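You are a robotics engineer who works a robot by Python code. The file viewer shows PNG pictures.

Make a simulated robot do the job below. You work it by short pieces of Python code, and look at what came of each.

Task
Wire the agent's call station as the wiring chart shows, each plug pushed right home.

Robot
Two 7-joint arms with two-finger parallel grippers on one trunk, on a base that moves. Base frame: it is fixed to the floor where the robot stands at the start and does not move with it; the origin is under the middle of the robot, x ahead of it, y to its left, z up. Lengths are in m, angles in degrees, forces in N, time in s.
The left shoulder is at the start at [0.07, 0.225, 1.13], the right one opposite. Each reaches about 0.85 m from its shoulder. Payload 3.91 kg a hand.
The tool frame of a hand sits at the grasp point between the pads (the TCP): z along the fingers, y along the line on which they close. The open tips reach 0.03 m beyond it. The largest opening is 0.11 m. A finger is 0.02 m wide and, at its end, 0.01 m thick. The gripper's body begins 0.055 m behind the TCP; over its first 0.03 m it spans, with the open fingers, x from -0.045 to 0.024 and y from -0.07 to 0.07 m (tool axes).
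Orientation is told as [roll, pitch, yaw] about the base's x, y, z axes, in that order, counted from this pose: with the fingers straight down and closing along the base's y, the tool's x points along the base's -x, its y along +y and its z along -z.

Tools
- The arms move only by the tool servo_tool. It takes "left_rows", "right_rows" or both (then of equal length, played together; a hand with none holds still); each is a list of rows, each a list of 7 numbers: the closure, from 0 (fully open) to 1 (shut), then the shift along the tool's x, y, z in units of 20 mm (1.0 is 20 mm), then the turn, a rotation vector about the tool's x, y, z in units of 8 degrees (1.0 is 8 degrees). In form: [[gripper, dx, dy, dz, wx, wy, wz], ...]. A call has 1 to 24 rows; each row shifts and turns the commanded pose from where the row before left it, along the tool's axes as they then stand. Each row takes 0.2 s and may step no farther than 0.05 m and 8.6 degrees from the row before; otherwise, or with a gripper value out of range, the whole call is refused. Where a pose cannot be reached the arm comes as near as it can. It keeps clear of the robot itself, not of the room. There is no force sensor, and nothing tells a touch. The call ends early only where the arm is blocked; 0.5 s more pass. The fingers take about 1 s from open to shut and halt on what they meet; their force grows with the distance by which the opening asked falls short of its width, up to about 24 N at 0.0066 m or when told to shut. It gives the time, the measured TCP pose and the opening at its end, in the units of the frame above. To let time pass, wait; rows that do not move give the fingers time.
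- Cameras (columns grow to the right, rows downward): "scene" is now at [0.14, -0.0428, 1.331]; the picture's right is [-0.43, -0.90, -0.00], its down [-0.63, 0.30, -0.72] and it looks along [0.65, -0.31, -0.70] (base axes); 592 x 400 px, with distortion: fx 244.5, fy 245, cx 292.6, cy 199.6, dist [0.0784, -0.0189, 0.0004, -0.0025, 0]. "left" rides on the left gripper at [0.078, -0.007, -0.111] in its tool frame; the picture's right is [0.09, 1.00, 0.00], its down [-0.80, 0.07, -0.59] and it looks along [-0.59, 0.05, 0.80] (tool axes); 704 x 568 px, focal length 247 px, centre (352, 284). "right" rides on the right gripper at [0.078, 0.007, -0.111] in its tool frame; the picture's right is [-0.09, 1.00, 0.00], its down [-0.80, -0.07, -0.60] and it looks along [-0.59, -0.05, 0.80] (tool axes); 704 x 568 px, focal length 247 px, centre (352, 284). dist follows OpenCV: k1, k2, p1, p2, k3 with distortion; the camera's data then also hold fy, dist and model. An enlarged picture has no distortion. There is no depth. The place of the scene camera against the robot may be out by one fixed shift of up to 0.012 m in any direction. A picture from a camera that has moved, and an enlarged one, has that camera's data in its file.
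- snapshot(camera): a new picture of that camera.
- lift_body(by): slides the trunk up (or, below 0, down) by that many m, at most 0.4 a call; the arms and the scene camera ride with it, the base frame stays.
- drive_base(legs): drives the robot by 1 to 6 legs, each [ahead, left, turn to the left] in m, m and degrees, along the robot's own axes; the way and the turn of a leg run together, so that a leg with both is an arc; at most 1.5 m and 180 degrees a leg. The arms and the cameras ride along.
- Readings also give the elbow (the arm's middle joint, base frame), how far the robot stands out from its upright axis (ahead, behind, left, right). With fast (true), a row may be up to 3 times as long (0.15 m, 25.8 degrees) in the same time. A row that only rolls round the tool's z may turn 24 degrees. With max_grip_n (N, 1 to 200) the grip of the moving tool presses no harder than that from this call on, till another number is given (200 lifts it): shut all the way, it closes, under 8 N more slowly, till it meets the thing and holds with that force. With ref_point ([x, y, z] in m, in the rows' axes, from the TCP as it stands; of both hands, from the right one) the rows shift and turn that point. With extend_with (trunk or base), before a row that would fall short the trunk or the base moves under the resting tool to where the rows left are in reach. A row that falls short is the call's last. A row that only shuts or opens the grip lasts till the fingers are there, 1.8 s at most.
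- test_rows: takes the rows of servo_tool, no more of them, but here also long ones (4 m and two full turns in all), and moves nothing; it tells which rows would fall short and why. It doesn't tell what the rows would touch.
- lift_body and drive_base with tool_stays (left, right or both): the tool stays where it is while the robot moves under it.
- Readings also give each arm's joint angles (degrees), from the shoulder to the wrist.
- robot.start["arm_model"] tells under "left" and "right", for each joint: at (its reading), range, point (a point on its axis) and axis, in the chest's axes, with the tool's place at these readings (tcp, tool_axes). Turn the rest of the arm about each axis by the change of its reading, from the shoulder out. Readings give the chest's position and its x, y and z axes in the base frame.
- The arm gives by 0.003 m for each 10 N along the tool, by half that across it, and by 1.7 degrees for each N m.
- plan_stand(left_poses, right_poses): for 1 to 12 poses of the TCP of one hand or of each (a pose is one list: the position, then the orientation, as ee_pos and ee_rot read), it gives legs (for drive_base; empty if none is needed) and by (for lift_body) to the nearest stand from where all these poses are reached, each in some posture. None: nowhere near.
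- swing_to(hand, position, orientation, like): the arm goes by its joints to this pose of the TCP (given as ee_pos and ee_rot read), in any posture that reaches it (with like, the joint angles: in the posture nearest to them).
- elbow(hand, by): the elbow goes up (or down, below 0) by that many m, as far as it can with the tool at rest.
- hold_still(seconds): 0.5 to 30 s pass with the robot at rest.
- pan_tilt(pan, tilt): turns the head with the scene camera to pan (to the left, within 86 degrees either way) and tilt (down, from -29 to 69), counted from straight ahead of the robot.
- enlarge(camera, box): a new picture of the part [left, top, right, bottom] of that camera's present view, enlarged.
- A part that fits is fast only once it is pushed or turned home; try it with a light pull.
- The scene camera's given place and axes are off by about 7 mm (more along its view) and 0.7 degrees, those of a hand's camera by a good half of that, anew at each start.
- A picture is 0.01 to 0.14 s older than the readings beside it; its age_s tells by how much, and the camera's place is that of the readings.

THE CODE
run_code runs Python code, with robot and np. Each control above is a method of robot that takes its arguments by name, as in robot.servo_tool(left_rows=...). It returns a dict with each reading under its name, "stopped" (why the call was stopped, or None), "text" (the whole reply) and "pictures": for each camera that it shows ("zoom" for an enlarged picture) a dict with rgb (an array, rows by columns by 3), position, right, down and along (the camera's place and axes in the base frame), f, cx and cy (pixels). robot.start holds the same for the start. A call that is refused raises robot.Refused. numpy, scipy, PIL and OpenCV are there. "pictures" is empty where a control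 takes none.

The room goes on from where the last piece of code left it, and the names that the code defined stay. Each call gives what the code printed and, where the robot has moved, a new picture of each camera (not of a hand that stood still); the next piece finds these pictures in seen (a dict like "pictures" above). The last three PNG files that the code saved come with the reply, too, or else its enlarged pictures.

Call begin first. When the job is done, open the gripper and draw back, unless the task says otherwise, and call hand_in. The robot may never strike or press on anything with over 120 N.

Request:
begin()

```text
The code runs in /workdir/runs/start0.
time_s: 0.0
left_ee_pos: [0.3414, 0.2942, 1.0738]
left_ee_rot: [0.1, 0.0, 0.0]
left_gripper_width: 0.1101
left_joint angles: [2.9, 132.5, 23.7, 127.5, -77.9, 48.0, 141.2]
left_elbow: [0.0771, 0.4413, 1.3372]
right_ee_pos: [0.2263, -0.6944, 1.0187]
right_ee_rot: [0.1, 0.1, 0.0]
right_gripper_width: 0.1101
right_joint angles: [11.7, 134.0, -48.2, 80.8, -65.9, 47.2, 67.5]
right_elbow: [0.042, -0.4513, 1.3236]
trunk travel left (down, up): [-0.625, 0.315]
robot x, y, heading: [0.0005, 0.0006, 0.2]
stands out: [0.396, 0.265, 0.519, 0.765]
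chest position: [0.0024, -0.002, 1.1302]
chest axes: [[1.0, 0.0, -0.002], [0.0, 1.0, 0.0012], [0.002, -0.0012, 1.0]]
head pan, tilt: [-25.2, 44.0]
at 0 s; pictures: scene, right, left
```

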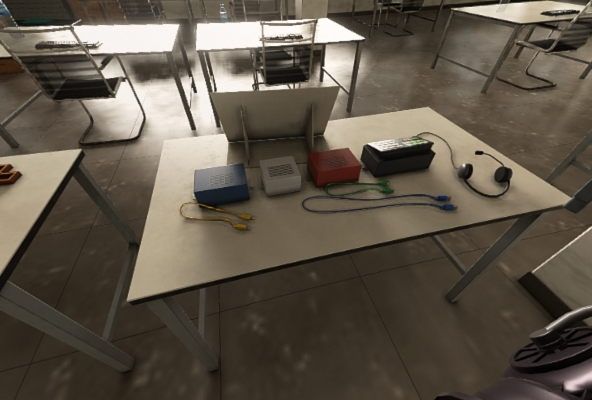

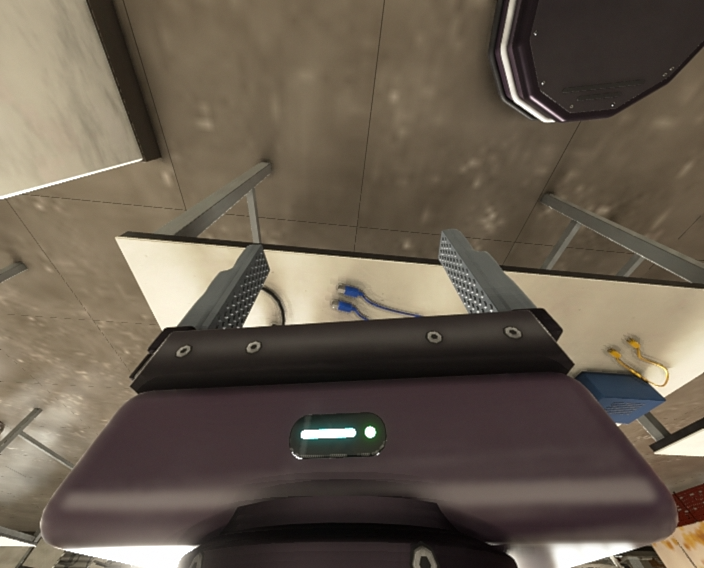

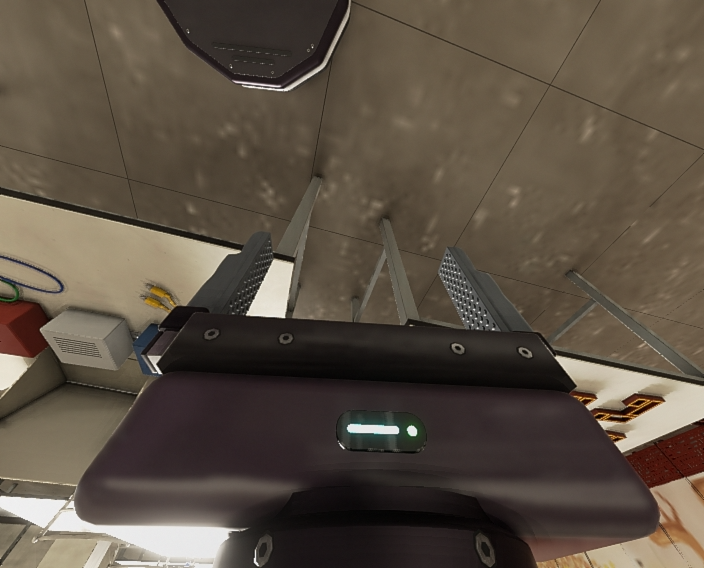

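```python
import numpy as np, cv2
from PIL import Image
print(robot.start.keys())
print({k:(v if k!='rgb' else v.shape) for k,v in robot.start['pictures']['scene'].items()})
print(robot.start['arm_model'])
for b in [[170,80,350,240],[290,110,470,230],[400,110,540,220]]:
    r=robot.enlarge(camera='scene',box=b)
print({k:(v if k!='rgb' else v.shape) for k,v in r['pictures']['zoom'].items()})
print(r['text'])
```

```text
dict_keys(['stopped', 'text', 'time_s', 'left_ee_pos', 'left_ee_rot', 'left_gripper_width', 'left_joint angles', 'left_elbow', 'right_ee_pos', 'right_ee_rot', 'right_gripper_width', 'right_joint angles', 'right_elbow', 'trunk travel left (down, up)', 'robot x, y, heading', 'stands out', 'chest position', 'chest axes', 'head pan, tilt', 'pictures', 'arm_model'])
{'position': array([ 0.14  , -0.0428,  1.331 ]), 'right': array([-4.259e-01, -9.048e-01, -2.000e-04]), 'down': array([-0.6299,  0.2967, -0.7178]), 'along': array([ 0.6495, -0.3055, -0.6962]), 'f': 244.5, 'cx': 292.6, 'cy': 199.6, 'fy': 245.0, 'dist': array([ 0.0784, -0.0189,  0.0004, -0.0025,  0.    ]), 'model': 'radial', 'age_s': 0.036, 'rgb': (400, 592, 3)}
{'left': {'at': [2.89, 132.51, 23.73, 127.48, -77.93, 48.04, 141.17], 'range': [[-66.0, 170.0], [-23.0, 147.0], [-147.0, 147.0], [2.0, 144.0], [-84.0, 84.0], [-115.0, 115.0], [-172.0, 172.0]], 'point': [[0.0678, 0.1563, 0.0001], [0.0678, 0.2263, 0.0001], [0.0646, 0.2928, 0.0607], [0.0751, 0.4423, 0.2091], [0.2949, 0.2613, 0.1851], [0.3385, 0.2962, 0.135], [0.3386, 0.2961, 0.08]], 'axis': [[0.0, -1.0, 0.0012], [0.9986, 0.0001, 0.0524], [0.0354, -0.7379, -0.674], [0.4373, 0.6178, -0.6535], [-0.5187, -0.4203, -0.7445], [-0.627, 0.779, -0.0029], [-0.0029, 0.0014, 1.0]], 'slides': [False, False, False, False, False, False, False], 'tcp': [0.339, 0.2959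, -0.055], 'tool_axes': [[-1.0, 0.0001, -0.0029], [0.0001, 1.0, -0.0014], [0.0029, -0.0014, -1.0]]}, 'right': {'at': [11.67, 133.96, -48.23, 80.78, -65.87, 47.21, 67.5], 'range': [[-66.0, 170.0], [-23.0, 147.0], [-147.0, 147.0], [2.0, 144.0], [-84.0, 84.0], [-115.0, 115.0], [-172.0, 172.0]], 'point': [[0.0678, -0.1537, 0.0005], [0.0678, -0.2237, 0.0006], [0.055, -0.2884, 0.0618], [0.0405, -0.4497, 0.1969], [0.2431, -0.6409, 0.1333], [0.2221, -0.6918, 0.0824], [0.2223, -0.6919, 0.0274]], 'axis': [[0.0, -1.0, 0.0012], [-0.9789, -0.0002, -0.2043], [-0.1418, -0.719, 0.6804], [0.6321, 0.4632, 0.6212], [-0.2621, -0.6266, 0.7339], [0.9239, -0.3827, 0.0032], [0.0029, -0.0013, -1.0]], 'slides': [False, False, False, False, False, False, False], 'tcp': [0.2227, -0.692, -0.1076], 'tool_axes': [[-1.0, 0.0, -0.0029], [0.0, 1.0, -0.0013], [0.0029, -0.0013, -1.0]]}}
{'position': array([ 0.14  , -0.0428,  1.331 ]), 'right': array([-4.259e-01, -9.048e-01, -2.000e-04]), 'down': array([-0.6299,  0.2967, -0.7178]), 'along': array([ 0.6495, -0.3055, -0.6962]), 'f': 905.5, 'cx': -335.8, 'cy': 324.5, 'age_s': 0.036, 'rgb': (399, 592, 3)}
3.70 times; it has an f, cx and cy of its own
at 0 s; pictures: 002_zoom.png, 003_zoom.png, 004_zoom.png
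```

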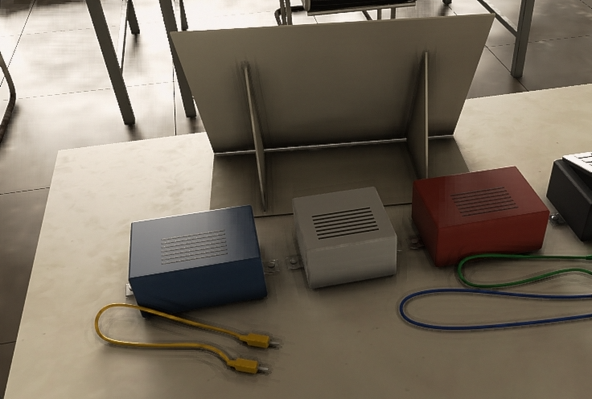

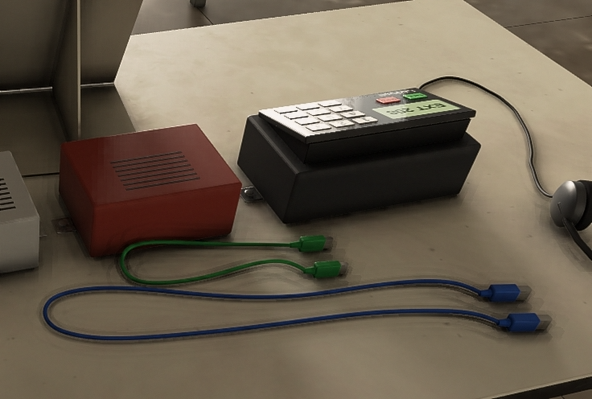

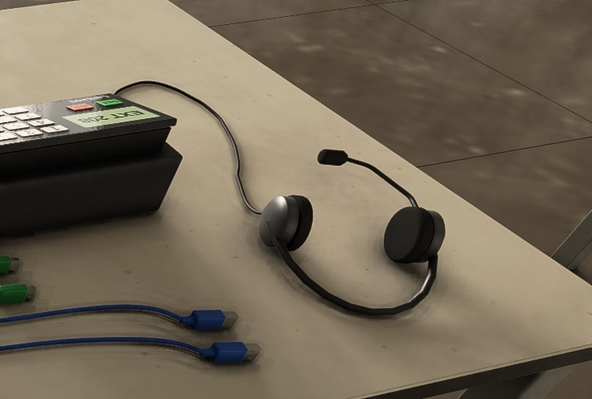

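```python
import os
def save(name, rgb, scale=1):
    im=Image.fromarray(np.asarray(rgb).astype(np.uint8))
    if scale!=1: im=im.resize((int(im.width*scale),int(im.height*scale)),Image.LANCZOS)
    im.save(name)
def ray(p,u,v):
    f=p['f']; fy=p.get('fy',f)
    if 'dist' in p:
        K=np.array([[f,0,p['cx']],[0,fy,p['cy']],[0,0,1.]])
        x,y=cv2.undistortPoints(np.array([[[u,v]]],float),K,np.array(p['dist']))[0,0]
    else:
        x=(u-p['cx'])/f; y=(v-p['cy'])/fy
    d=np.array(p['along'])+x*np.array(p['right'])+y*np.array(p['down'])
    return np.array(p['position'],float), d/np.linalg.norm(d)
def onz(p,u,v,z):
    o,d=ray(p,u,v); return o+d*(z-o[2])/d[2]
def tri(*obs):
    A=np.zeros((3,3)); b=np.zeros(3); R=[]
    for p,u,v in obs:
        o,d=ray(p,u,v); M=np.eye(3)-np.outer(d,d); A+=M; b+=M@o; R.append((o,M))
    X=np.linalg.solve(A,b)
    return X,[round(float(np.linalg.norm(M@(X-o))),4) for o,M in R]
def proj(p,X):
    X=np.atleast_2d(np.array(X,float))-np.array(p['position'])
    c=np.stack([X@np.array(p['right']),X@np.array(p['down']),X@np.array(p['along'])],1)
    f=p['f']; fy=p.get('fy',f)
    if 'dist' in p:
        K=np.array([[f,0,p['cx']],[0,fy,p['cy']],[0,0,1.]])
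        return cv2.projectPoints(c,np.zeros(3),np.zeros(3),K,np.array(p['dist']))[0][:,0]
    return np.stack([f*c[:,0]/c[:,2]+p['cx'],fy*c[:,1]/c[:,2]+p['cy']],1)
np.set_printoptions(precision=4,suppress=True,linewidth=160)
S0=robot.start['pictures']
ims=[];PANS={}
for pan,tilt in [(70,25),(15,25),(-35,22),(-85,25)]:
    r=robot.pan_tilt(pan=pan,tilt=tilt)
    PANS[pan]=r['pictures']['scene']
    ims.append(r['pictures']['scene']['rgb'])
save('a.png',np.vstack([np.hstack(ims[:2]),np.hstack(ims[2:])]),1.3)
print(r['text'])
```

```text
Traceback (most recent call last):
  File "code2", line 37, in <module>
    PANS[pan]=r['pictures']['scene']
              ~~~~~~~~~~~~~^^^^^^^^^
KeyError: 'scene'
at 2 s; pictures: scene
```

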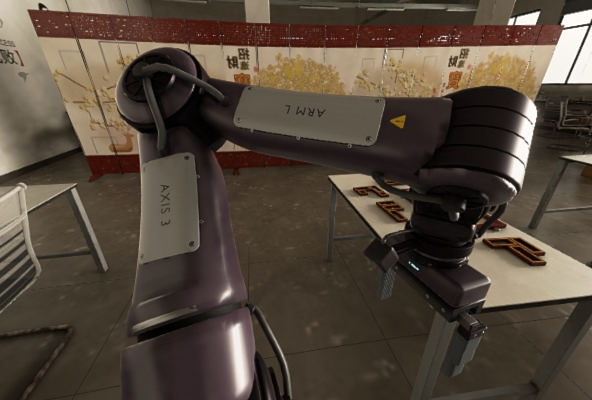

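```python
def snap(cam): return robot.snapshot(camera=cam)['pictures'][cam]
def zoom(cam,box): return robot.enlarge(camera=cam,box=[int(round(b)) for b in box])['pictures']['zoom']
ims=[];PANS={}
for pan,tilt in [(30,25),(-10,25),(-45,25),(-85,25)]:
    r=robot.pan_tilt(pan=pan,tilt=tilt)
    PANS[pan]=snap('scene')
    ims.append(PANS[pan]['rgb'])
save('a.png',np.vstack([np.hstack(ims[:2]),np.hstack(ims[2:])]),1.3)
print(r['text'])
```

```text
time_s: 7.9
left_ee_pos: [0.3415, 0.2942, 1.074]
left_ee_rot: [0.1, 0.0, 0.0]
left_gripper_width: 0.1101
left_joint angles: [2.8, 132.6, 23.8, 127.4, -78.0, 48.1, 141.1]
left_elbow: [0.0777, 0.4388, 1.3398]
right_ee_pos: [0.2262, -0.6942, 1.0184]
right_ee_rot: [0.1, 0.1, 0.0]
right_gripper_width: 0.1101
right_joint angles: [11.6, 133.9, -48.2, 80.8, -65.9, 47.3, 67.5]
right_elbow: [0.042, -0.4513, 1.3236]
trunk travel left (down, up): [-0.625, 0.315]
robot x, y, heading: [0.0005, 0.0006, 0.2]
stands out: [0.396, 0.265, 0.518, 0.764]
chest position: [0.0024, -0.0021, 1.1302]
chest axes: [[1.0, 0.0, -0.0019], [0.0, 1.0, 0.0012], [0.0019, -0.0012, 1.0]]
head pan, tilt: [-85.0, 25.0]
at 8 s; pictures: scene, a.png
```

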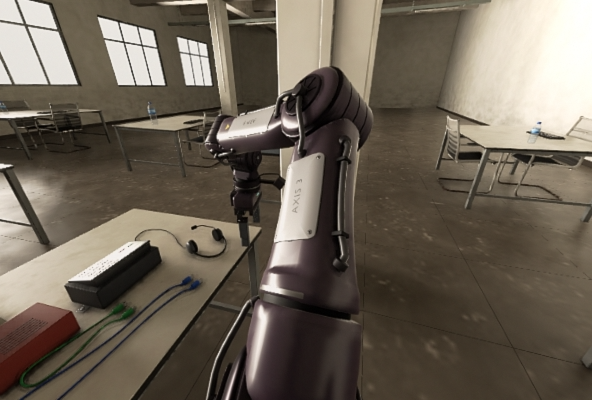

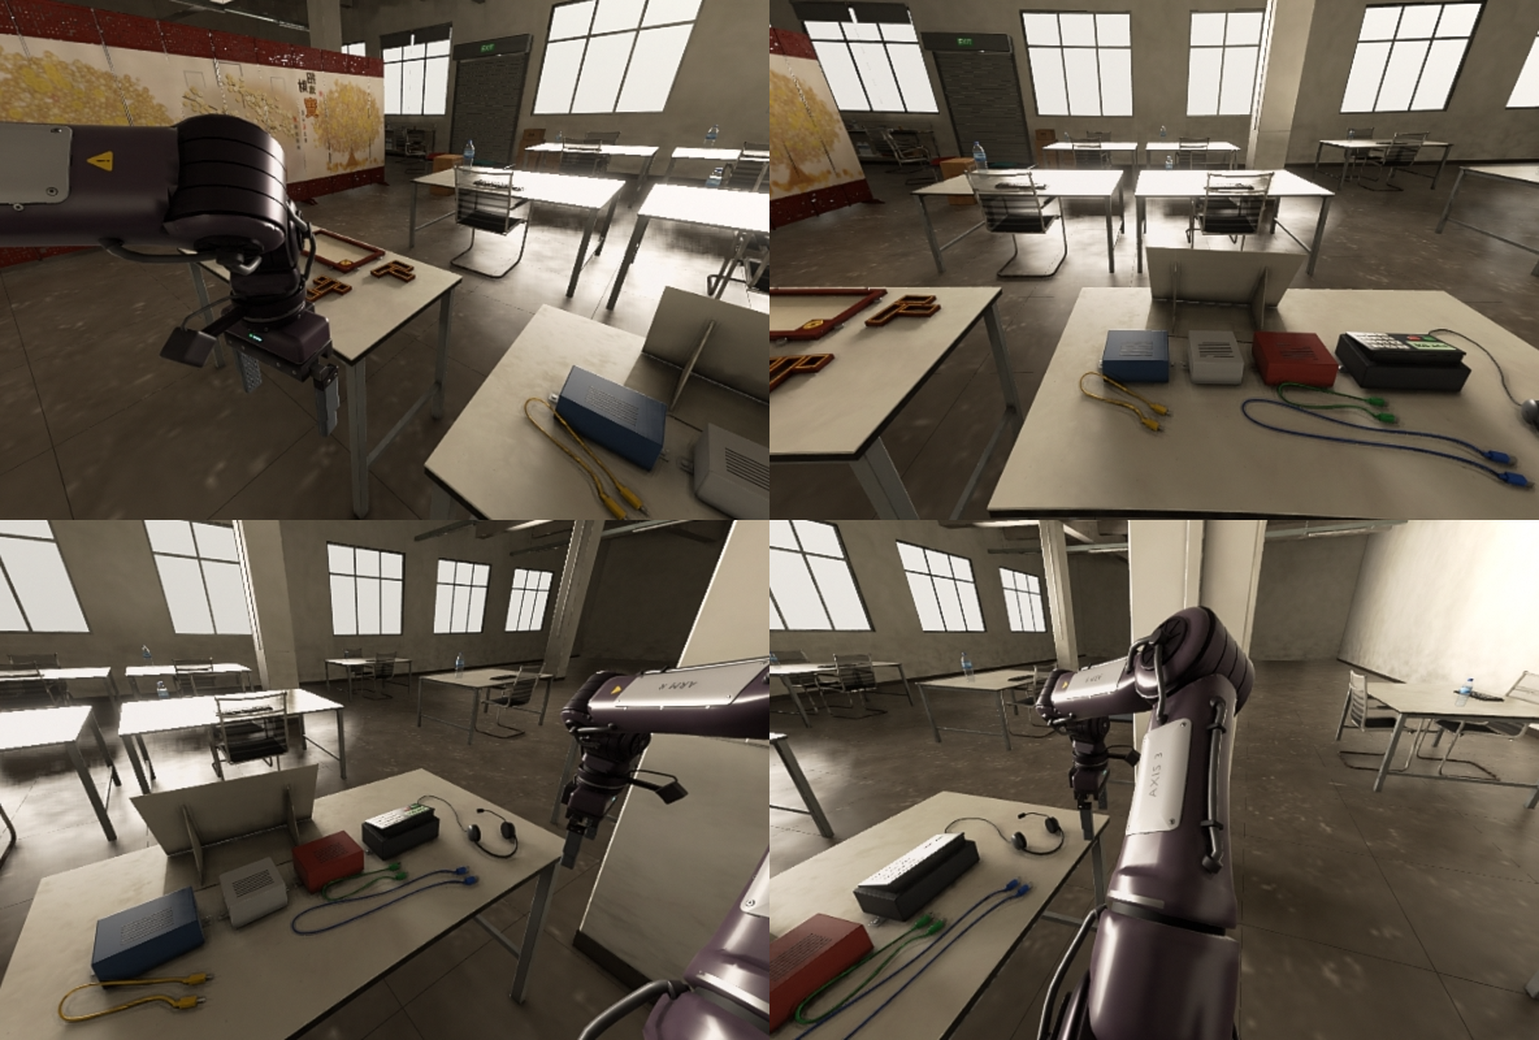

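```python
robot.pan_tilt(pan=-25,tilt=42)
P=snap('scene')
def gam(rgb,g=0.6): return (255*(np.asarray(rgb)/255.)**g).astype(np.uint8)
zs=[zoom('scene',b) for b in ([180,160,280,228],[250,150,350,218],[300,145,400,213],[350,130,450,198])]
save('a.png',np.vstack([np.hstack([gam(z['rgb'])[:398,:580] for z in zs[:2]]),np.hstack([gam(z['rgb'])[:398,:580] for z in zs[2:]])]))
print([z['rgb'].shape for z in zs])
s=S0['scene'];l=S0['left'];r_=S0['right']
print('corner near left',tri((s,127,300),(l,294,257)))
print('corner near right',tri((s,570,199),(r_,116,237)))
```

```text
[(399, 592, 3), (399, 592, 3), (399, 592, 3), (399, 592, 3)]
corner near left (array([0.533 , 0.1912, 0.7541]), [0.0058, 0.0058])
corner near right (array([ 0.2959, -1.088 ,  0.7609]), [0.0035, 0.0035])
at 10 s; pictures: scene, a.png
```

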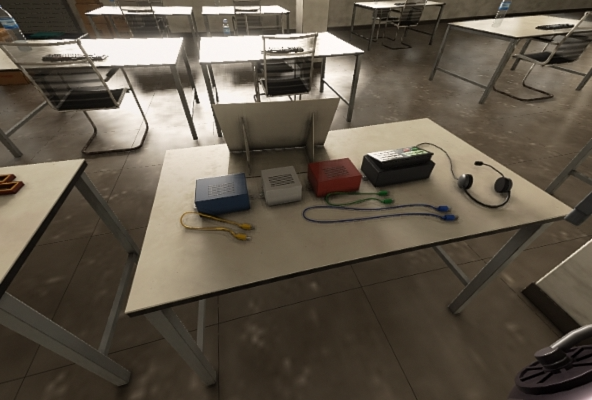

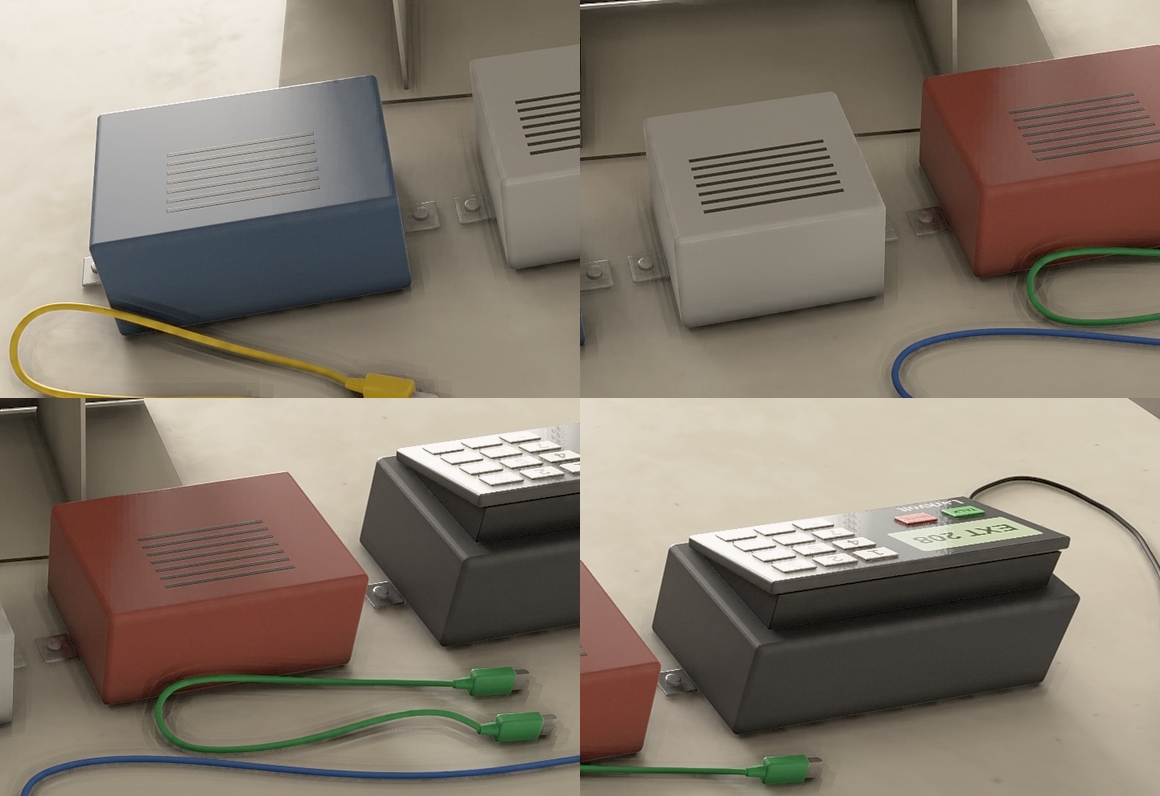

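```python
zt=0.755
for n,(u,v) in dict(nl=(126,312),nr=(572,211),fl=(166,150),fr=(428,118),chart_base_nl=(229,176),chart_base_nr=(333,163),chart_fl=(229,150),chart_fr=(325,143),blue_nl=(200,216),blue_nr=(249,208),grey_nl=(268,205),grey_nr=(301,200),red_nl=(317,196),red_nr=(359,190),ph_nl=(376,187),ph_nr=(428,178),yplug=(243,237),gplug=(385,201),bplug=(450,217),tab2_fr=(86,159)).items():
    print(n,onz(P,u,v,zt))
print('floor')
for n,(u,v) in dict(leg_nl=(211,384),leg_t2=(125,384),leg_nr=(453,312),pillar1=(521,294),pillar2=(570,330),far_leg1=(196,137),far_leg2=(219,136),far_leg3=(349,122),chair1=(83,154),chair2=(145,146),t3leg=(482,104),t3leg2=(431,80)).items():
    print(n,onz(P,u,v,0))
for n,(u,v) in dict(ft_nl=(199,62),ft_nr=(366,51),ft2_nr=(177,65)).items():
    print(n,onz(P,u,v,zt))
```

```text
nl [0.5376 0.1895 0.755 ]
nr [ 0.2964 -1.0974  0.755 ]
fl [1.2532 0.0532 0.755 ]
fr [ 1.0034 -1.2501  0.755 ]
chart_base_nl [ 0.9519 -0.1469  0.755 ]
chart_base_nr [ 0.8572 -0.5657  0.755 ]
chart_fl [ 1.143 -0.196  0.755]
chart_fr [ 1.016  -0.6206  0.755 ]
blue_nl [ 0.7773 -0.0085  0.755 ]
blue_nr [ 0.7459 -0.1625  0.755 ]
grey_nl [ 0.7325 -0.2259  0.755 ]
grey_nr [ 0.7072 -0.3402  0.755 ]
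red_nl [ 0.7019 -0.4017  0.755 ]
red_nr [ 0.6657 -0.5576  0.755 ]
ph_nl [ 0.6533 -0.6246  0.755 ]
ph_nr [ 0.6132 -0.8367  0.755 ]
yplug [ 0.6334 -0.1086  0.755 ]
gplug [ 0.5788 -0.6026  0.755 ]
bplug [ 0.4332 -0.736   0.755 ]
tab2_fr [1.3023 0.3439 0.755 ]
floor
leg_nl [0.5494 0.1554 0.    ]
leg_t2 [0.7138 0.4827 0.    ]
leg_nr [ 0.3214 -1.0616  0.    ]
pillar1 [ 0.2443 -1.4816  0.    ]
pillar2 [ 0.0358 -1.5024  0.    ]
far_leg1 [ 2.8622 -0.1369  0.    ]
far_leg2 [ 2.7857 -0.3702  0.    ]
far_leg3 [ 2.4697 -1.8994  0.    ]
chair1 [2.9253 0.8826 0.    ]
chair2 [2.8666 0.3612 0.    ]
t3leg [ 2.1218 -3.7597  0.    ]
t3leg2 [ 3.163  -3.9774  0.    ]
ft_nl [ 2.6531 -0.3326  0.755 ]
ft_nr [ 2.3855 -1.8928  0.755 ]
ft2_nr [ 2.6186 -0.1524  0.755 ]
at 10 s; pictures: none, as the robot has not moved
```

```python
from scipy.spatial.transform import Rotation as Rot
R0=np.diag([-1.,1,-1])
def rpy2R(r): return Rot.from_euler('xyz',r,degrees=True).as_matrix()@R0
def R2rpy(R): return Rot.from_matrix(R@R0.T).as_euler('xyz',degrees=True)
ST={}
def upd(r):
    for k,v in r.items():
        if k not in('pictures','text'): ST[k]=v
    if r.get('stopped'): print('STOPPED:',r['stopped'])
    return r
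def pose(h): return np.array(ST[h+'_ee_pos'],float), rpy2R(ST[h+'_ee_rot'])
def show():
    for k in ['time_s','left_ee_pos','left_ee_rot','left_gripper_width','left_joint angles','left_elbow','right_ee_pos','right_ee_rot','right_gripper_width','right_joint angles','right_elbow','robot x, y, heading','stands out','chest position','trunk travel left (down, up)']:
        print(k,ST.get(k))
def mkrows(p0,Ra,p1,Rb,g,step=0.03,rstep=7.5,n=None):
    rv=Rot.from_matrix(Ra.T@Rb).as_rotvec(); ang=np.degrees(np.linalg.norm(rv))
    d=np.array(p1)-np.array(p0)
    if n is None: n=max(1,int(np.ceil(np.linalg.norm(d)/step-1e-9)),int(np.ceil(ang/rstep-1e-9)))
    rows=[];R=Ra.copy();dR=Rot.from_rotvec(rv/n).as_matrix()
    for i in range(n):
        rows.append([float(g)]+[float(x) for x in R.T@d/n/0.02]+[float(x) for x in np.degrees(rv/n)/8]); R=R@dR
    return rows
G={'left':0.,'right':0.}
th=np.radians(-10.6); N_=np.array([np.cos(th),np.sin(th),0]); T_=np.array([-np.sin(th),np.cos(th),0]); Z_=np.array([0,0,1.])
def W(n,t,z): return n*N_+t*T_+z*Z_
def TF(p): p=np.array(p); return np.array([p@N_,p@T_,p[...,2]]).T
r=upd(robot.hold_still(seconds=0.5))
print(onz(S0['left'],262,90,0.15),onz(S0['left'],262,90,0.25),onz(S0['left'],262,90,0.0))
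tgt=W(0.10,-0.28,0)
r=upd(robot.drive_base(legs=[[0,0,-10.8],[0.10,-0.28,0]]))
print(r['text'])
upd(robot.pan_tilt(pan=0,tilt=40))
```

```text
[ 0.2619 -0.0105  0.15  ] [0.2623 0.0181 0.25  ] [ 0.2612 -0.0535  0.    ]
time_s: 13.4
left_ee_pos: [0.4385, -0.0712, 1.0736]
left_ee_rot: [0.2, 0.1, -10.8]
left_gripper_width: 0.1101
left_joint angles: [2.8, 132.7, 23.8, 127.4, -77.9, 48.1, 141.2]
left_elbow: [0.2047, 0.122, 1.3443]
right_ee_pos: [0.1401, -1.0211, 1.0193]
right_ee_rot: [0.2, 0.0, -10.8]
right_gripper_width: 0.1101
right_joint angles: [11.5, 133.9, -48.2, 80.6, -65.9, 47.4, 67.4]
right_elbow: [0.0052, -0.746, 1.3264]
trunk travel left (down, up): [-0.625, 0.315]
robot x, y, heading: [0.0493, -0.2949, -10.6]
stands out: [0.396, 0.265, 0.517, 0.765]
chest position: [0.0482, -0.2959, 1.1304]
chest axes: [[0.9821, -0.1881, -0.0024], [0.1881, 0.9821, 0.002], [0.002, -0.0024, 1.0]]
head pan, tilt: [-25.0, 42.0]
at 15 s; pictures: scene, right, left
```

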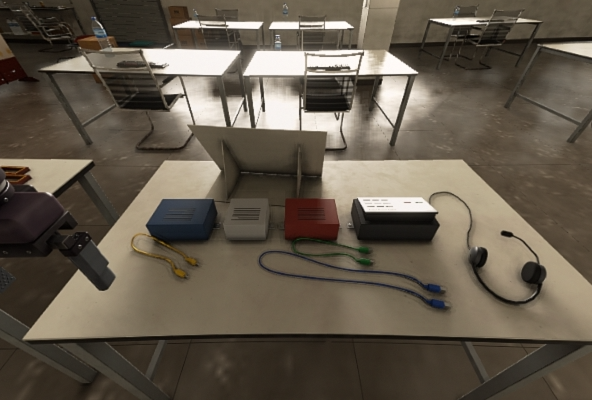

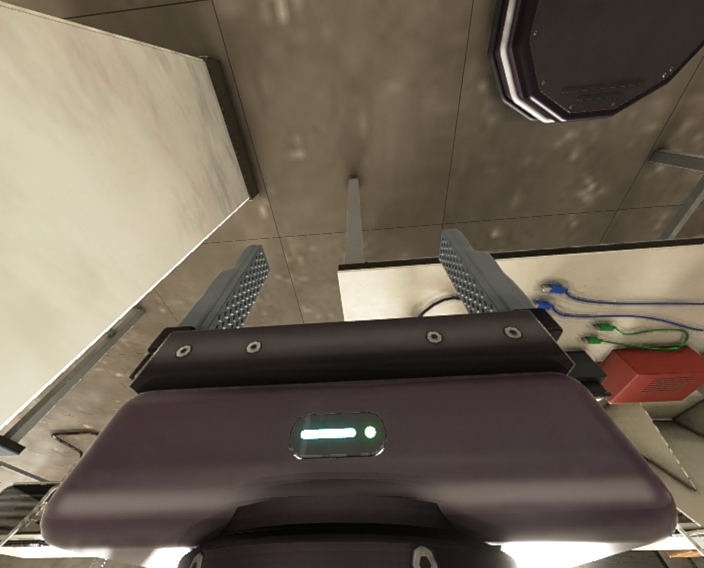

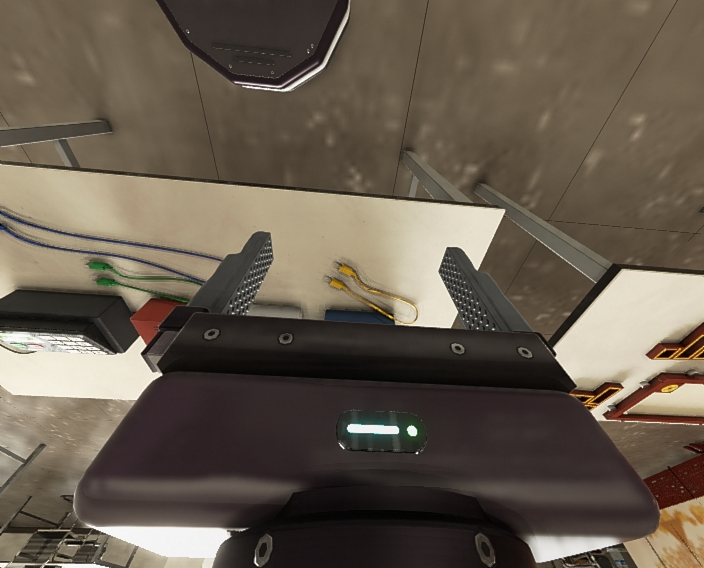

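```python
YAW0=-10.6
def Rt(roll=0,pitch=0,yaw=0):
    # orientation in table frame
    return Rot.from_euler('z',YAW0,degrees=True).as_matrix()@rpy2R([roll,pitch,yaw])
def test(h,p,R):
    p0,Ra=pose(h); rows=mkrows(p0,Ra,p,R,G[h],step=0.1,rstep=25)
    r=robot.test_rows(**{h+'_rows':rows}); return r['text']
def move(h,p,R=None,g=None,step=0.03,rstep=7.5,n=None,**kw):
    p0,Ra=pose(h)
    if R is None: R=Ra
    if g is not None: G[h]=g
    rows=mkrows(p0,Ra,p,R,G[h],step,rstep,n)
    for i in range(0,len(rows),24):
        r=upd(robot.servo_tool(**{h+'_rows':rows[i:i+24]},**kw))
        if r.get('stopped'): break
    p1,Rb=pose(h)
    e=np.linalg.norm(p1-p); ea=np.degrees(np.linalg.norm(Rot.from_matrix(Rb.T@R).as_rotvec()))
    if e>0.002 or ea>0.7: print('move err',h,TF(p1-p),round(ea,2))
    return r
upd(robot.drive_base(legs=[[0.10,0,0]]))
show()
print(test('right',W(0.6,-0.65,1.05),Rt(0,0,0)))
print(test('right',W(0.9,-0.65,1.05),Rt(0,0,90)))
print(test('right',W(0.9,-0.65,1.05),Rt(0,0,170)))
print(test('right',W(0.9,-0.65,1.05),Rt(0,0,-170)))
P=snap('scene')
for n,(u,v) in dict(ctl=(188,125),ctr=(327,131)).items():
    print(n)
print(TF(tri((P,188,125),(S0['scene'],209,93))[0]),TF(tri((P,327,131),(S0['scene'],339,86))[0]))
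```

```text
time_s 16.6
left_ee_pos [0.5347, -0.0882, 1.0738]
left_ee_rot [0.1, 0.1, -10.9]
left_gripper_width 0.1101
left_joint angles [2.9, 132.6, 23.8, 127.5, -78.0, 48.1, 141.1]
left_elbow [0.3011, 0.1039, 1.3424]
right_ee_pos [0.2353, -1.0376, 1.0185]
right_ee_rot [0.1, 0.0, -10.9]
right_gripper_width 0.1101
right_joint angles [11.5, 133.9, -48.2, 80.7, -65.9, 47.3, 67.5]
right_elbow [0.1006, -0.7652, 1.3256]
robot x, y, heading [0.1462, -0.3162, -10.8]
stands out [0.395, 0.265, 0.519, 0.765]
chest position [0.1453, -0.3148, 1.1303]
trunk travel left (down, up) [-0.625, 0.315]
every row is in reach
right hand would fall short: row 5, 6 (row 5: joint 2, 5 at its end (1 is at the shoulder); short by 0.073 m and 12.0 degrees; another posture of the arm reaches the last pose; with extend_with the robot looks for a place from which the rows are in reach)
right hand would fall short: row 6, 7 (row 6: joint 2, 5 at its end (1 is at the shoulder); short by 0.084 m and 24.0 degrees; another posture of the arm reaches the last pose; with extend_with the robot looks for a place from which the rows are in reach)
right hand would fall short: row 4, 5, 6, 7 (row 4: joint 5, 7 at its end (1 is at the shoulder); short by 0.05 m and 14.0 degrees; another posture of the arm reaches the last pose; with extend_with the robot looks for a place from which the rows are in reach)
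ctl
ctr
[1.1142 0.047  0.9916] [ 0.9458 -0.3786  1.0438]
at 17 s; pictures: scene, right, left
```

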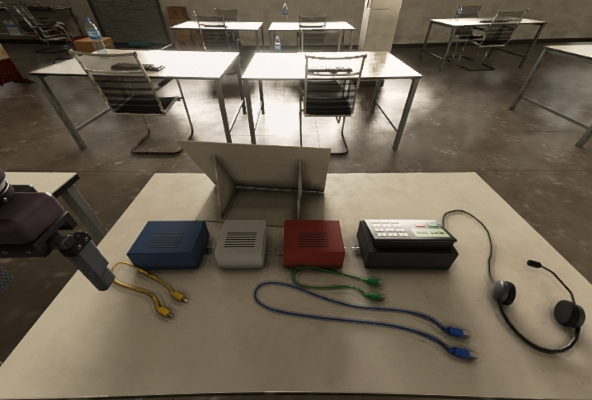

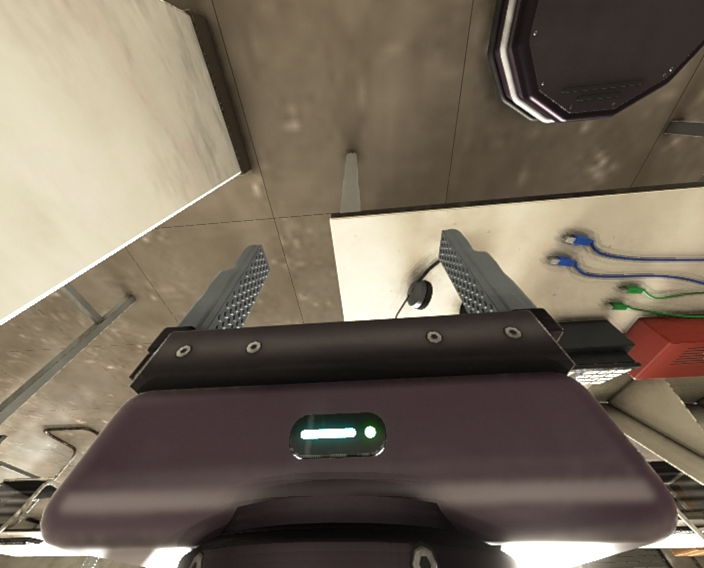

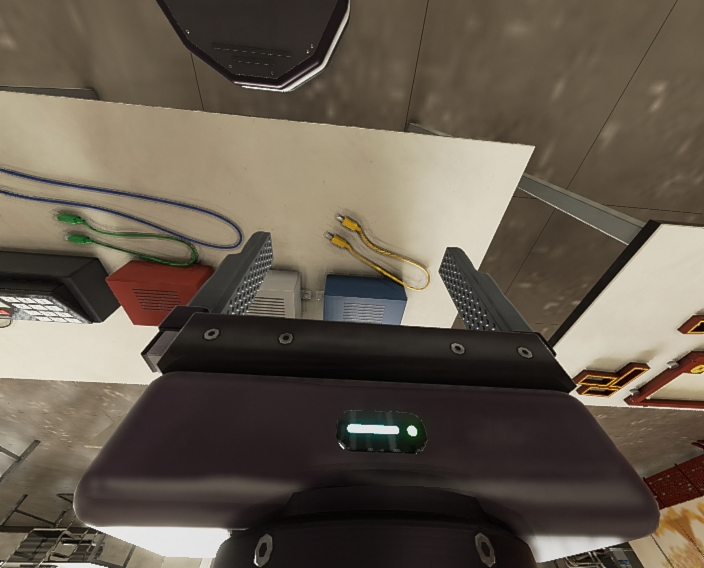

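```python
from scipy.optimize import least_squares
AM=robot.start['arm_model']
def chest(): return np.array(ST['chest position'],float), np.array(ST['chest axes'],float).T
def fk(h,q,allp=False):
    m=AM[h]; R=np.eye(3); t=np.zeros(3); pts=[]
    for i in range(7):
        a=np.array(m['axis'][i]); a=a/np.linalg.norm(a); p=np.array(m['point'][i])
        pts.append(R@p+t)
        Ri=Rot.from_rotvec(a*np.radians(q[i]-m['at'][i])).as_matrix()
        t=R@(p-Ri@p)+t; R=R@Ri
    pos=R@np.array(m['tcp'])+t; Rr=R@np.array(m['tool_axes']).T
    return (pos,Rr,np.array(pts)) if allp else (pos,Rr)
def fkw(h,q,ch=None):
    c,C=ch or chest(); p,R,pts=fk(h,q,True); return C@p+c, C@R, pts@C.T+c
for h in ['left','right']:
    p,R,pts=fkw(h,ST[h+'_joint angles']); print(p-pose(h)[0],R2rpy(R),pts[3],ST[h+'_elbow'])
def ik(h,p,R,q0,ch=None,w=0.002,margin=3):
    c,C=ch or chest(); pc=C.T@(p-c); Rc=C.T@R
    rg=np.array(AM[h]['range']); lo=rg[:,0]+margin; hi=rg[:,1]-margin; mid=rg.mean(1); half=(rg[:,1]-rg[:,0])/2
    def f(q):
        a,b=fk(h,q); return np.r_[(a-pc)*10,Rot.from_matrix(Rc.T@b).as_rotvec()*2,w*5*((q-mid)/half)**3]
    s=least_squares(f,np.clip(q0,lo+.1,hi-.1),bounds=(lo,hi),max_nfev=60,x_scale=50)
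    e=s.fun; return s.x,np.linalg.norm(e[:3])/10,np.degrees(np.linalg.norm(e[3:6])/2)
def iks(h,p,R,ch=None,n=10):
    rg=np.array(AM[h]['range']); out=[]; rs=np.random.RandomState(0)
    for i in range(n):
        q0=np.array(ST[h+'_joint angles']) if i==0 else rs.uniform(rg[:,0],rg[:,1])
        q,e,ea=ik(h,p,R,q0,ch)
        if e<0.002 and ea<1 and not any(np.abs(q-o).max()<8 for o in out): out.append(q)
    return out
import time; t0=time.time()
for yaw in [90,180,-90]:
    print(yaw)
    for q in iks('right',W(0.9,-0.65,1.0),Rt(0,0,yaw)): print(q.round(0),TF(fkw('right',q)[2][3]))
print(time.time()-t0)
```

```text
[-0.0012  0.0003  0.0015] [  0.0847  -0.0345 -10.9209] [0.3025 0.1049 1.3401] [0.3011, 0.1039, 1.3424]
[-0.0016  0.0015  0.0025] [  0.0854   0.0343 -10.8806] [ 0.1014 -0.7647  1.3265] [0.1006, -0.7652, 1.3256]
90
[  82.   13.    7.   24.  -17. -107.  -88.] [ 0.5586 -0.5791  1.11  ]
180
[  85.   11.   -6.   18.   27. -105.  143.] [ 0.5632 -0.5611  1.1267]
[  87.   15.    7.   15.  -29. -103. -167.] [ 0.5572 -0.5872  1.1351]
-90
[  81.   12.   -0.   27.    7. -107.   71.] [ 0.5599 -0.5706  1.1022]
3.864333391189575
at 17 s; pictures: none, as the robot has not moved
```

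```python
upd(robot.lift_body(by=0.12))
def swing(h,p,R,like=None):
    kw=dict(hand=h,position=[float(x) for x in p],orientation=[float(x) for x in R2rpy(R)])
    if like is not None: kw['like']=[float(x) for x in like]
    return upd(robot.swing_to(**kw))
for yaw in [90,150,180]:
  for n in [0.7,0.9]:
    print(yaw,n)
    for q in iks('right',W(n,-0.65,1.05),Rt(0,0,yaw),n=8): print(q.round(0),TF(fkw('right',q)[2][3]))
```

```text
90 0.7
[-40. 137.  25.  95. -61.  32.  39.] [ 0.4245 -0.7065  1.409 ]
90 0.9
[  75.   14.    8.   25.  -22. -101.  -84.] [ 0.5538 -0.5802  1.1935]
150 0.7
[-40. 137.  25.  95. -61.  32. -21.] [ 0.4245 -0.7065  1.409 ]
[ 128.   53. -134.   91.  -78.   22.  -28.] [ 0.4265 -0.7367  1.3581]
[130. -13. 133.  96.  54.  35.  41.] [ 0.504  -0.4525  1.4275]
150 0.9
[ 80.   9.  -3.  16.  33. -97. 168.] [ 0.5629 -0.5553  1.2194]
[  78.   15.    8.   19.  -30.  -99. -136.] [ 0.5548 -0.5862  1.2095]
180 0.7
[-40. 137.  25.  95. -61.  32. -51.] [ 0.4244 -0.7065  1.4091]
[ 128.   53. -134.   91.  -78.   22.  -58.] [ 0.4264 -0.7367  1.3581]
[130. -13. 133.  96.  54.  35.  11.] [ 0.504  -0.4524  1.4275]
180 0.9
[ 78.  10.  -3.  19.  31. -99. 140.] [ 0.5614 -0.5575  1.2096]
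[  80.   15.    7.   16.  -33.  -98. -164.] [ 0.5552 -0.5888  1.2188]
at 19 s; pictures: scene, right, left
```

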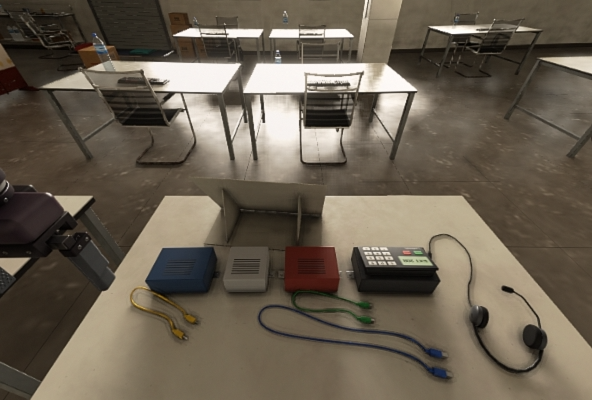

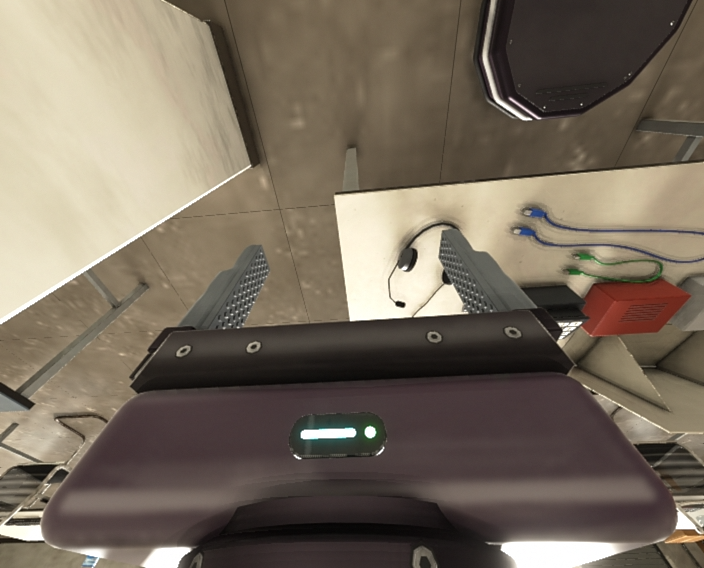

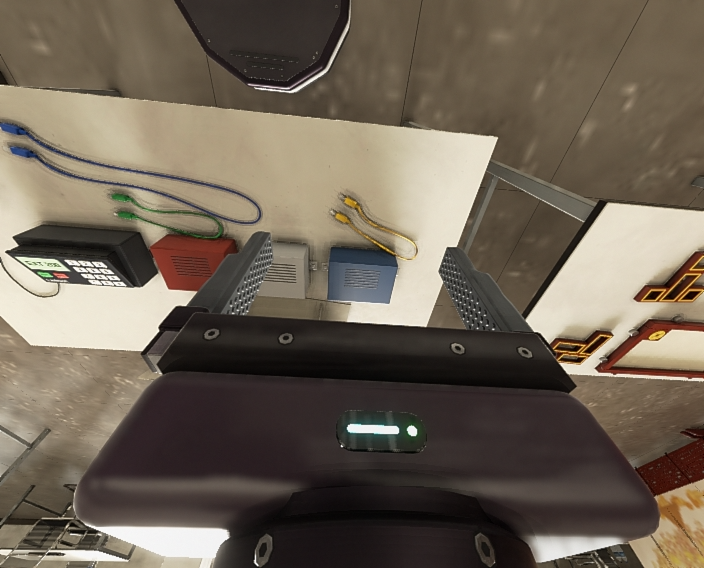

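```python
p=W(0.9,-0.72,1.12);R=Rt(0,0,170)
q,e,ea=ik('right',p,R,[78,10,-3,19,31,-99,140]);print(q,e,ea)
r=swing('right',p,R,q); show()
```

```text
[ 91.4489  18.2121  -0.7864   7.106    2.5424 -97.1973 168.9996] 0.004734984635762557 1.286625551665598
Traceback (most recent call last):
  File "code10", line 4, in <module>
    r=swing('right',p,R,q); show()
  File "code9", line 6, in swing
    return upd(robot.swing_to(**kw))
               ~~~~~~~~~~~~~~^^^^^^
Refused: it found no way there; nothing moved
at 19 s; pictures: scene
```

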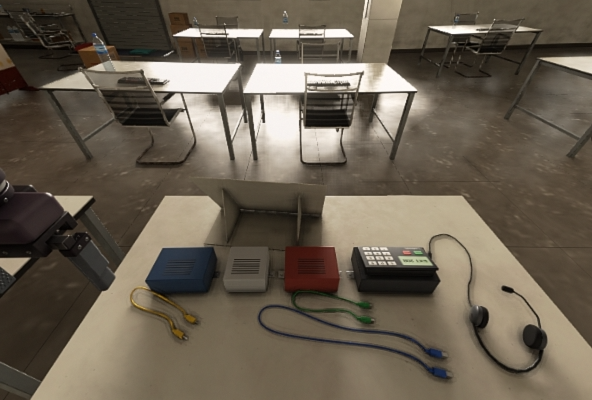

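```python
print(test('right',W(0.68,-0.68,1.08),Rt(0,0,90)))
move('right',W(0.68,-0.68,1.08),Rt(0,0,90))
print(test('right',W(0.70,-0.66,1.05),Rt(0,0,179)))
move('right',W(0.70,-0.66,1.05),Rt(0,0,179))
show()
```

```text
every row is in reach
move err right [-0.0025  0.0005  0.0012] 0.37
every row is in reach
move err right [0.0023 0.0011 0.    ] 0.14
time_s 25.4
left_ee_pos [0.5362, -0.0885, 1.1939]
left_ee_rot [0.1, 0.1, -10.8]
left_gripper_width 0.1101
left_joint angles [3.2, 132.4, 23.7, 127.8, -78.0, 48.1, 141.3]
left_elbow [0.3006, 0.104, 1.4612]
right_ee_pos [0.5691, -0.7768, 1.05]
right_ee_rot [0.0, -0.1, 168.5]
right_gripper_width 0.1101
right_joint angles [-38.8, 136.8, 22.4, 94.4, -60.2, 32.4, -51.0]
right_elbow [0.2843, -0.7717, 1.416]
robot x, y, heading [0.1461, -0.3161, -10.8]
stands out [0.609, 0.265, 0.521, 0.503]
chest position [0.1471, -0.3141, 1.2496]
trunk travel left (down, up) [-0.745, 0.195]
at 25 s; pictures: scene, right
```

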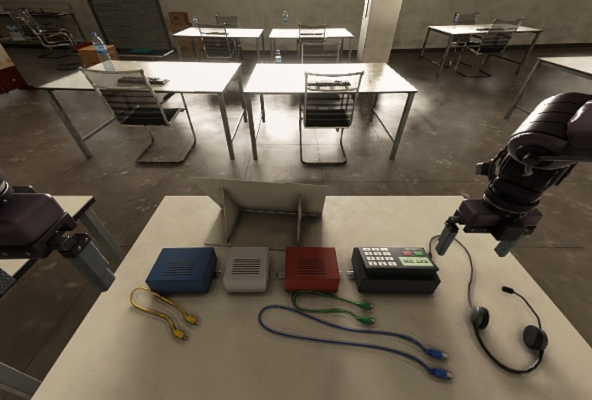

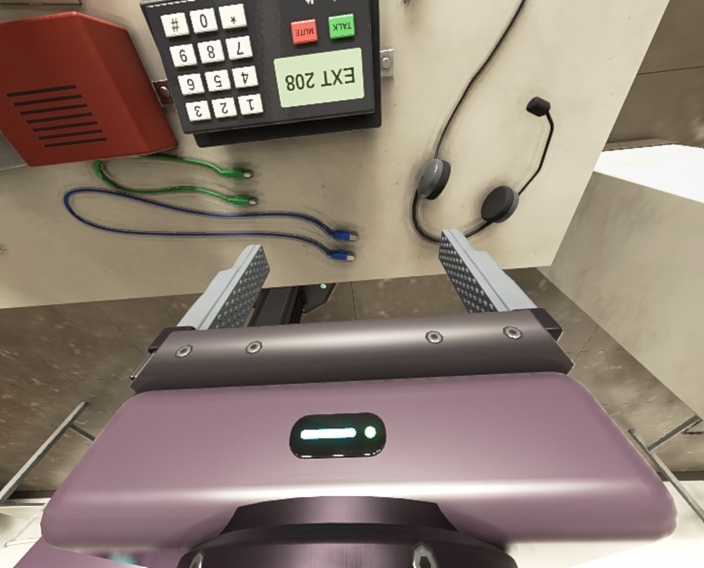

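```python
print(test('right',W(0.66,-0.66,1.08),Rt(35,0,179)))
print(test('right',W(0.62,-0.66,1.08),Rt(0,-35,179)))
R=Rt(0,0,179)@Rot.from_euler('y',-35,degrees=True).as_matrix()
print(R[:,2]@N_)
print(test('right',W(0.62,-0.66,1.08),R))
for n in [0.75,0.8,0.85]:
    print(n,test('right',W(n,-0.62,1.0),Rt(0,0,179)))
```

```text
every row is in reach
right hand would fall short: row 2 (row 2: joint 2, 5 at its end (1 is at the shoulder); short by 0.025 m and 11.0 degrees; another posture of the arm reaches the last pose; with extend_with the robot looks for a place from which the rows are in reach)
-0.57348907788161
right hand would fall short: row 2 (row 2: joint 2, 5 at its end (1 is at the shoulder); short by 0.025 m and 11.0 degrees; another posture of the arm reaches the last pose; with extend_with the robot looks for a place from which the rows are in reach)
0.75 every row is in reach
0.8 right hand would fall short: row 2 (row 2: joint 1, 2 at its end (1 is at the shoulder); short by 0.005 m and 0.0 degrees; another posture of the arm reaches the last pose; with extend_with the robot looks for a place from which the rows are in reach)
0.85 right hand would fall short: row 2 (row 2: joint 1, 2 at its end (1 is at the shoulder); short by 0.052 m and 0.0 degrees; another posture of the arm reaches the last pose; with extend_with the robot looks for a place from which the rows are in reach)
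at 25 s; pictures: scene
```

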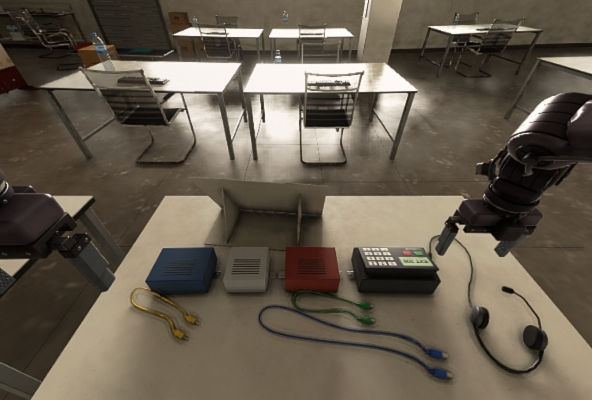

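```python
upd(robot.pan_tilt(pan=0,tilt=69))
z=zoom('right',[220,260,360,370]); save('a.png',gam(z['rgb']))
pr=snap('right')
c=np.array(ST['robot x, y, heading'][:2]+[0])
print(TF(c))
for dn in [-0.1,0,0.1,0.26]:
  for zz in [0.2,0.5,0.75]:
    print(dn,zz,proj(pr,c+N_*dn+Z_*zz))
```

```text
[ 0.2018 -0.2838  0.    ]
-0.1 0.2 [[287.9546 284.6574]]
-0.1 0.5 [[271.8974 331.0125]]
-0.1 0.75 [[250.6986 392.2105]]
0 0.2 [[282.3232 267.3402]]
0 0.5 [[263.6952 312.105 ]]
0 0.75 [[238.3317 373.0555]]
0.1 0.2 [[276.074 248.123]]
0.1 0.5 [[254.3344 290.5268]]
0.1 0.75 [[223.6679 350.3428]]
0.26 0.2 [[264.5117 212.5675]]
0.26 0.5 [[236.2564 248.854 ]]
0.26 0.75 [[193.5521 303.6967]]
at 27 s; pictures: scene, a.png
```

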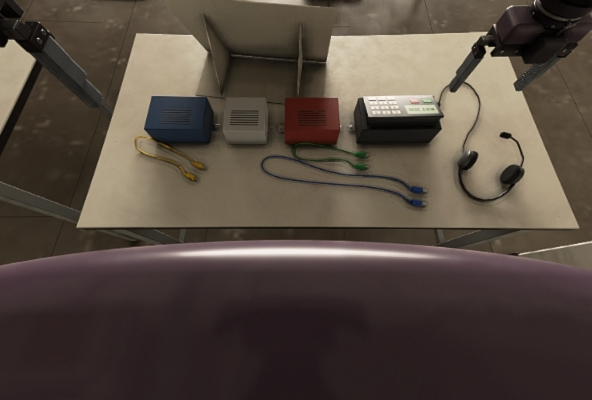

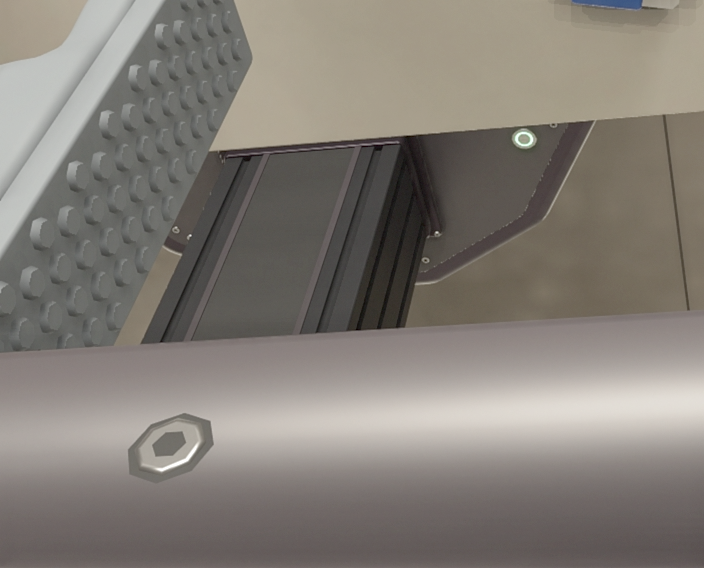

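```python
upd(robot.pan_tilt(pan=0,tilt=50))
upd(robot.drive_base(legs=[[0.18,0,0]]))
move('right',W(0.945,-0.62,1.0),Rt(0,0,179))
show()
```

```text
time_s 31.4
left_ee_pos [0.7133, -0.1224, 1.1931]
left_ee_rot [0.1, 0.1, -10.9]
left_gripper_width 0.1101
left_joint angles [3.4, 132.3, 23.7, 128.0, -78.0, 48.1, 141.4]
left_elbow [0.4791, 0.0725, 1.4627]
right_ee_pos [0.8148, -0.7828, 0.9989]
right_ee_rot [0.0, -0.2, 168.3]
right_gripper_width 0.1101
right_joint angles [-56.1, 146.0, 30.5, 80.7, -55.5, 33.1, -47.0]
right_elbow [0.5332, -0.7818, 1.3779]
robot x, y, heading [0.3222, -0.3488, -10.8]
stands out [0.67, 0.265, 0.521, 0.462]
chest position [0.3263, -0.3469, 1.2503]
trunk travel left (down, up) [-0.746, 0.194]
at 31 s; pictures: scene, right, left
```

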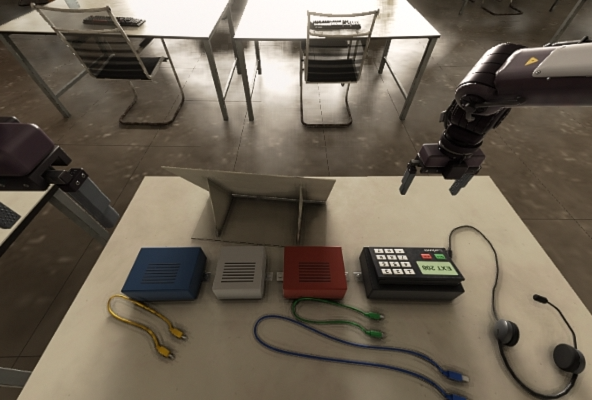

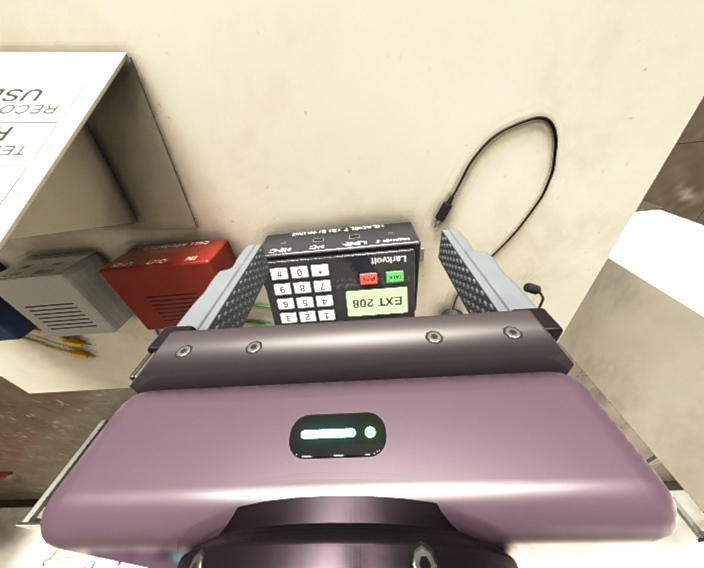

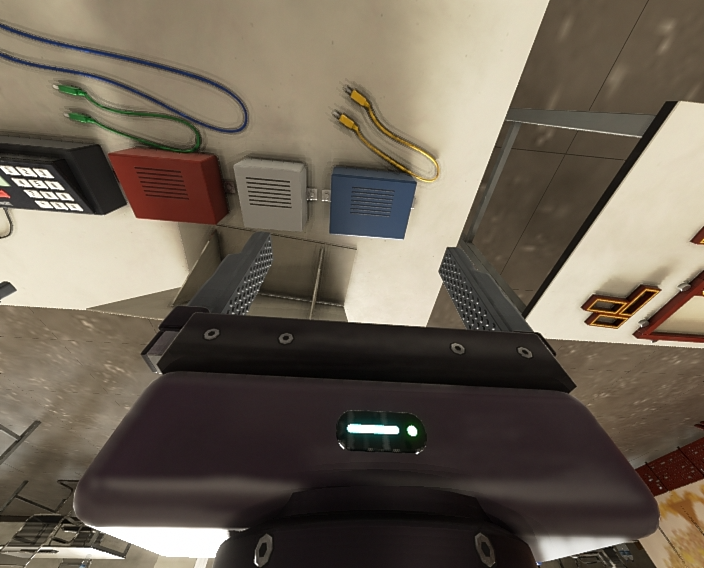

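```python
def rot180(a): return np.ascontiguousarray(np.asarray(a)[::-1,::-1])
z1=zoom('right',[250,190,470,300]); z2=zoom('right',[0,220,250,320]); z3=zoom('right',[0,30,200,260])
save('a.png',rot180(z1['rgb']),1.5);save('b.png',rot180(z2['rgb']),1.5);save('c.png',rot180(z3['rgb']))
```

```text
at 31 s; pictures: a.png, b.png, c.png
```

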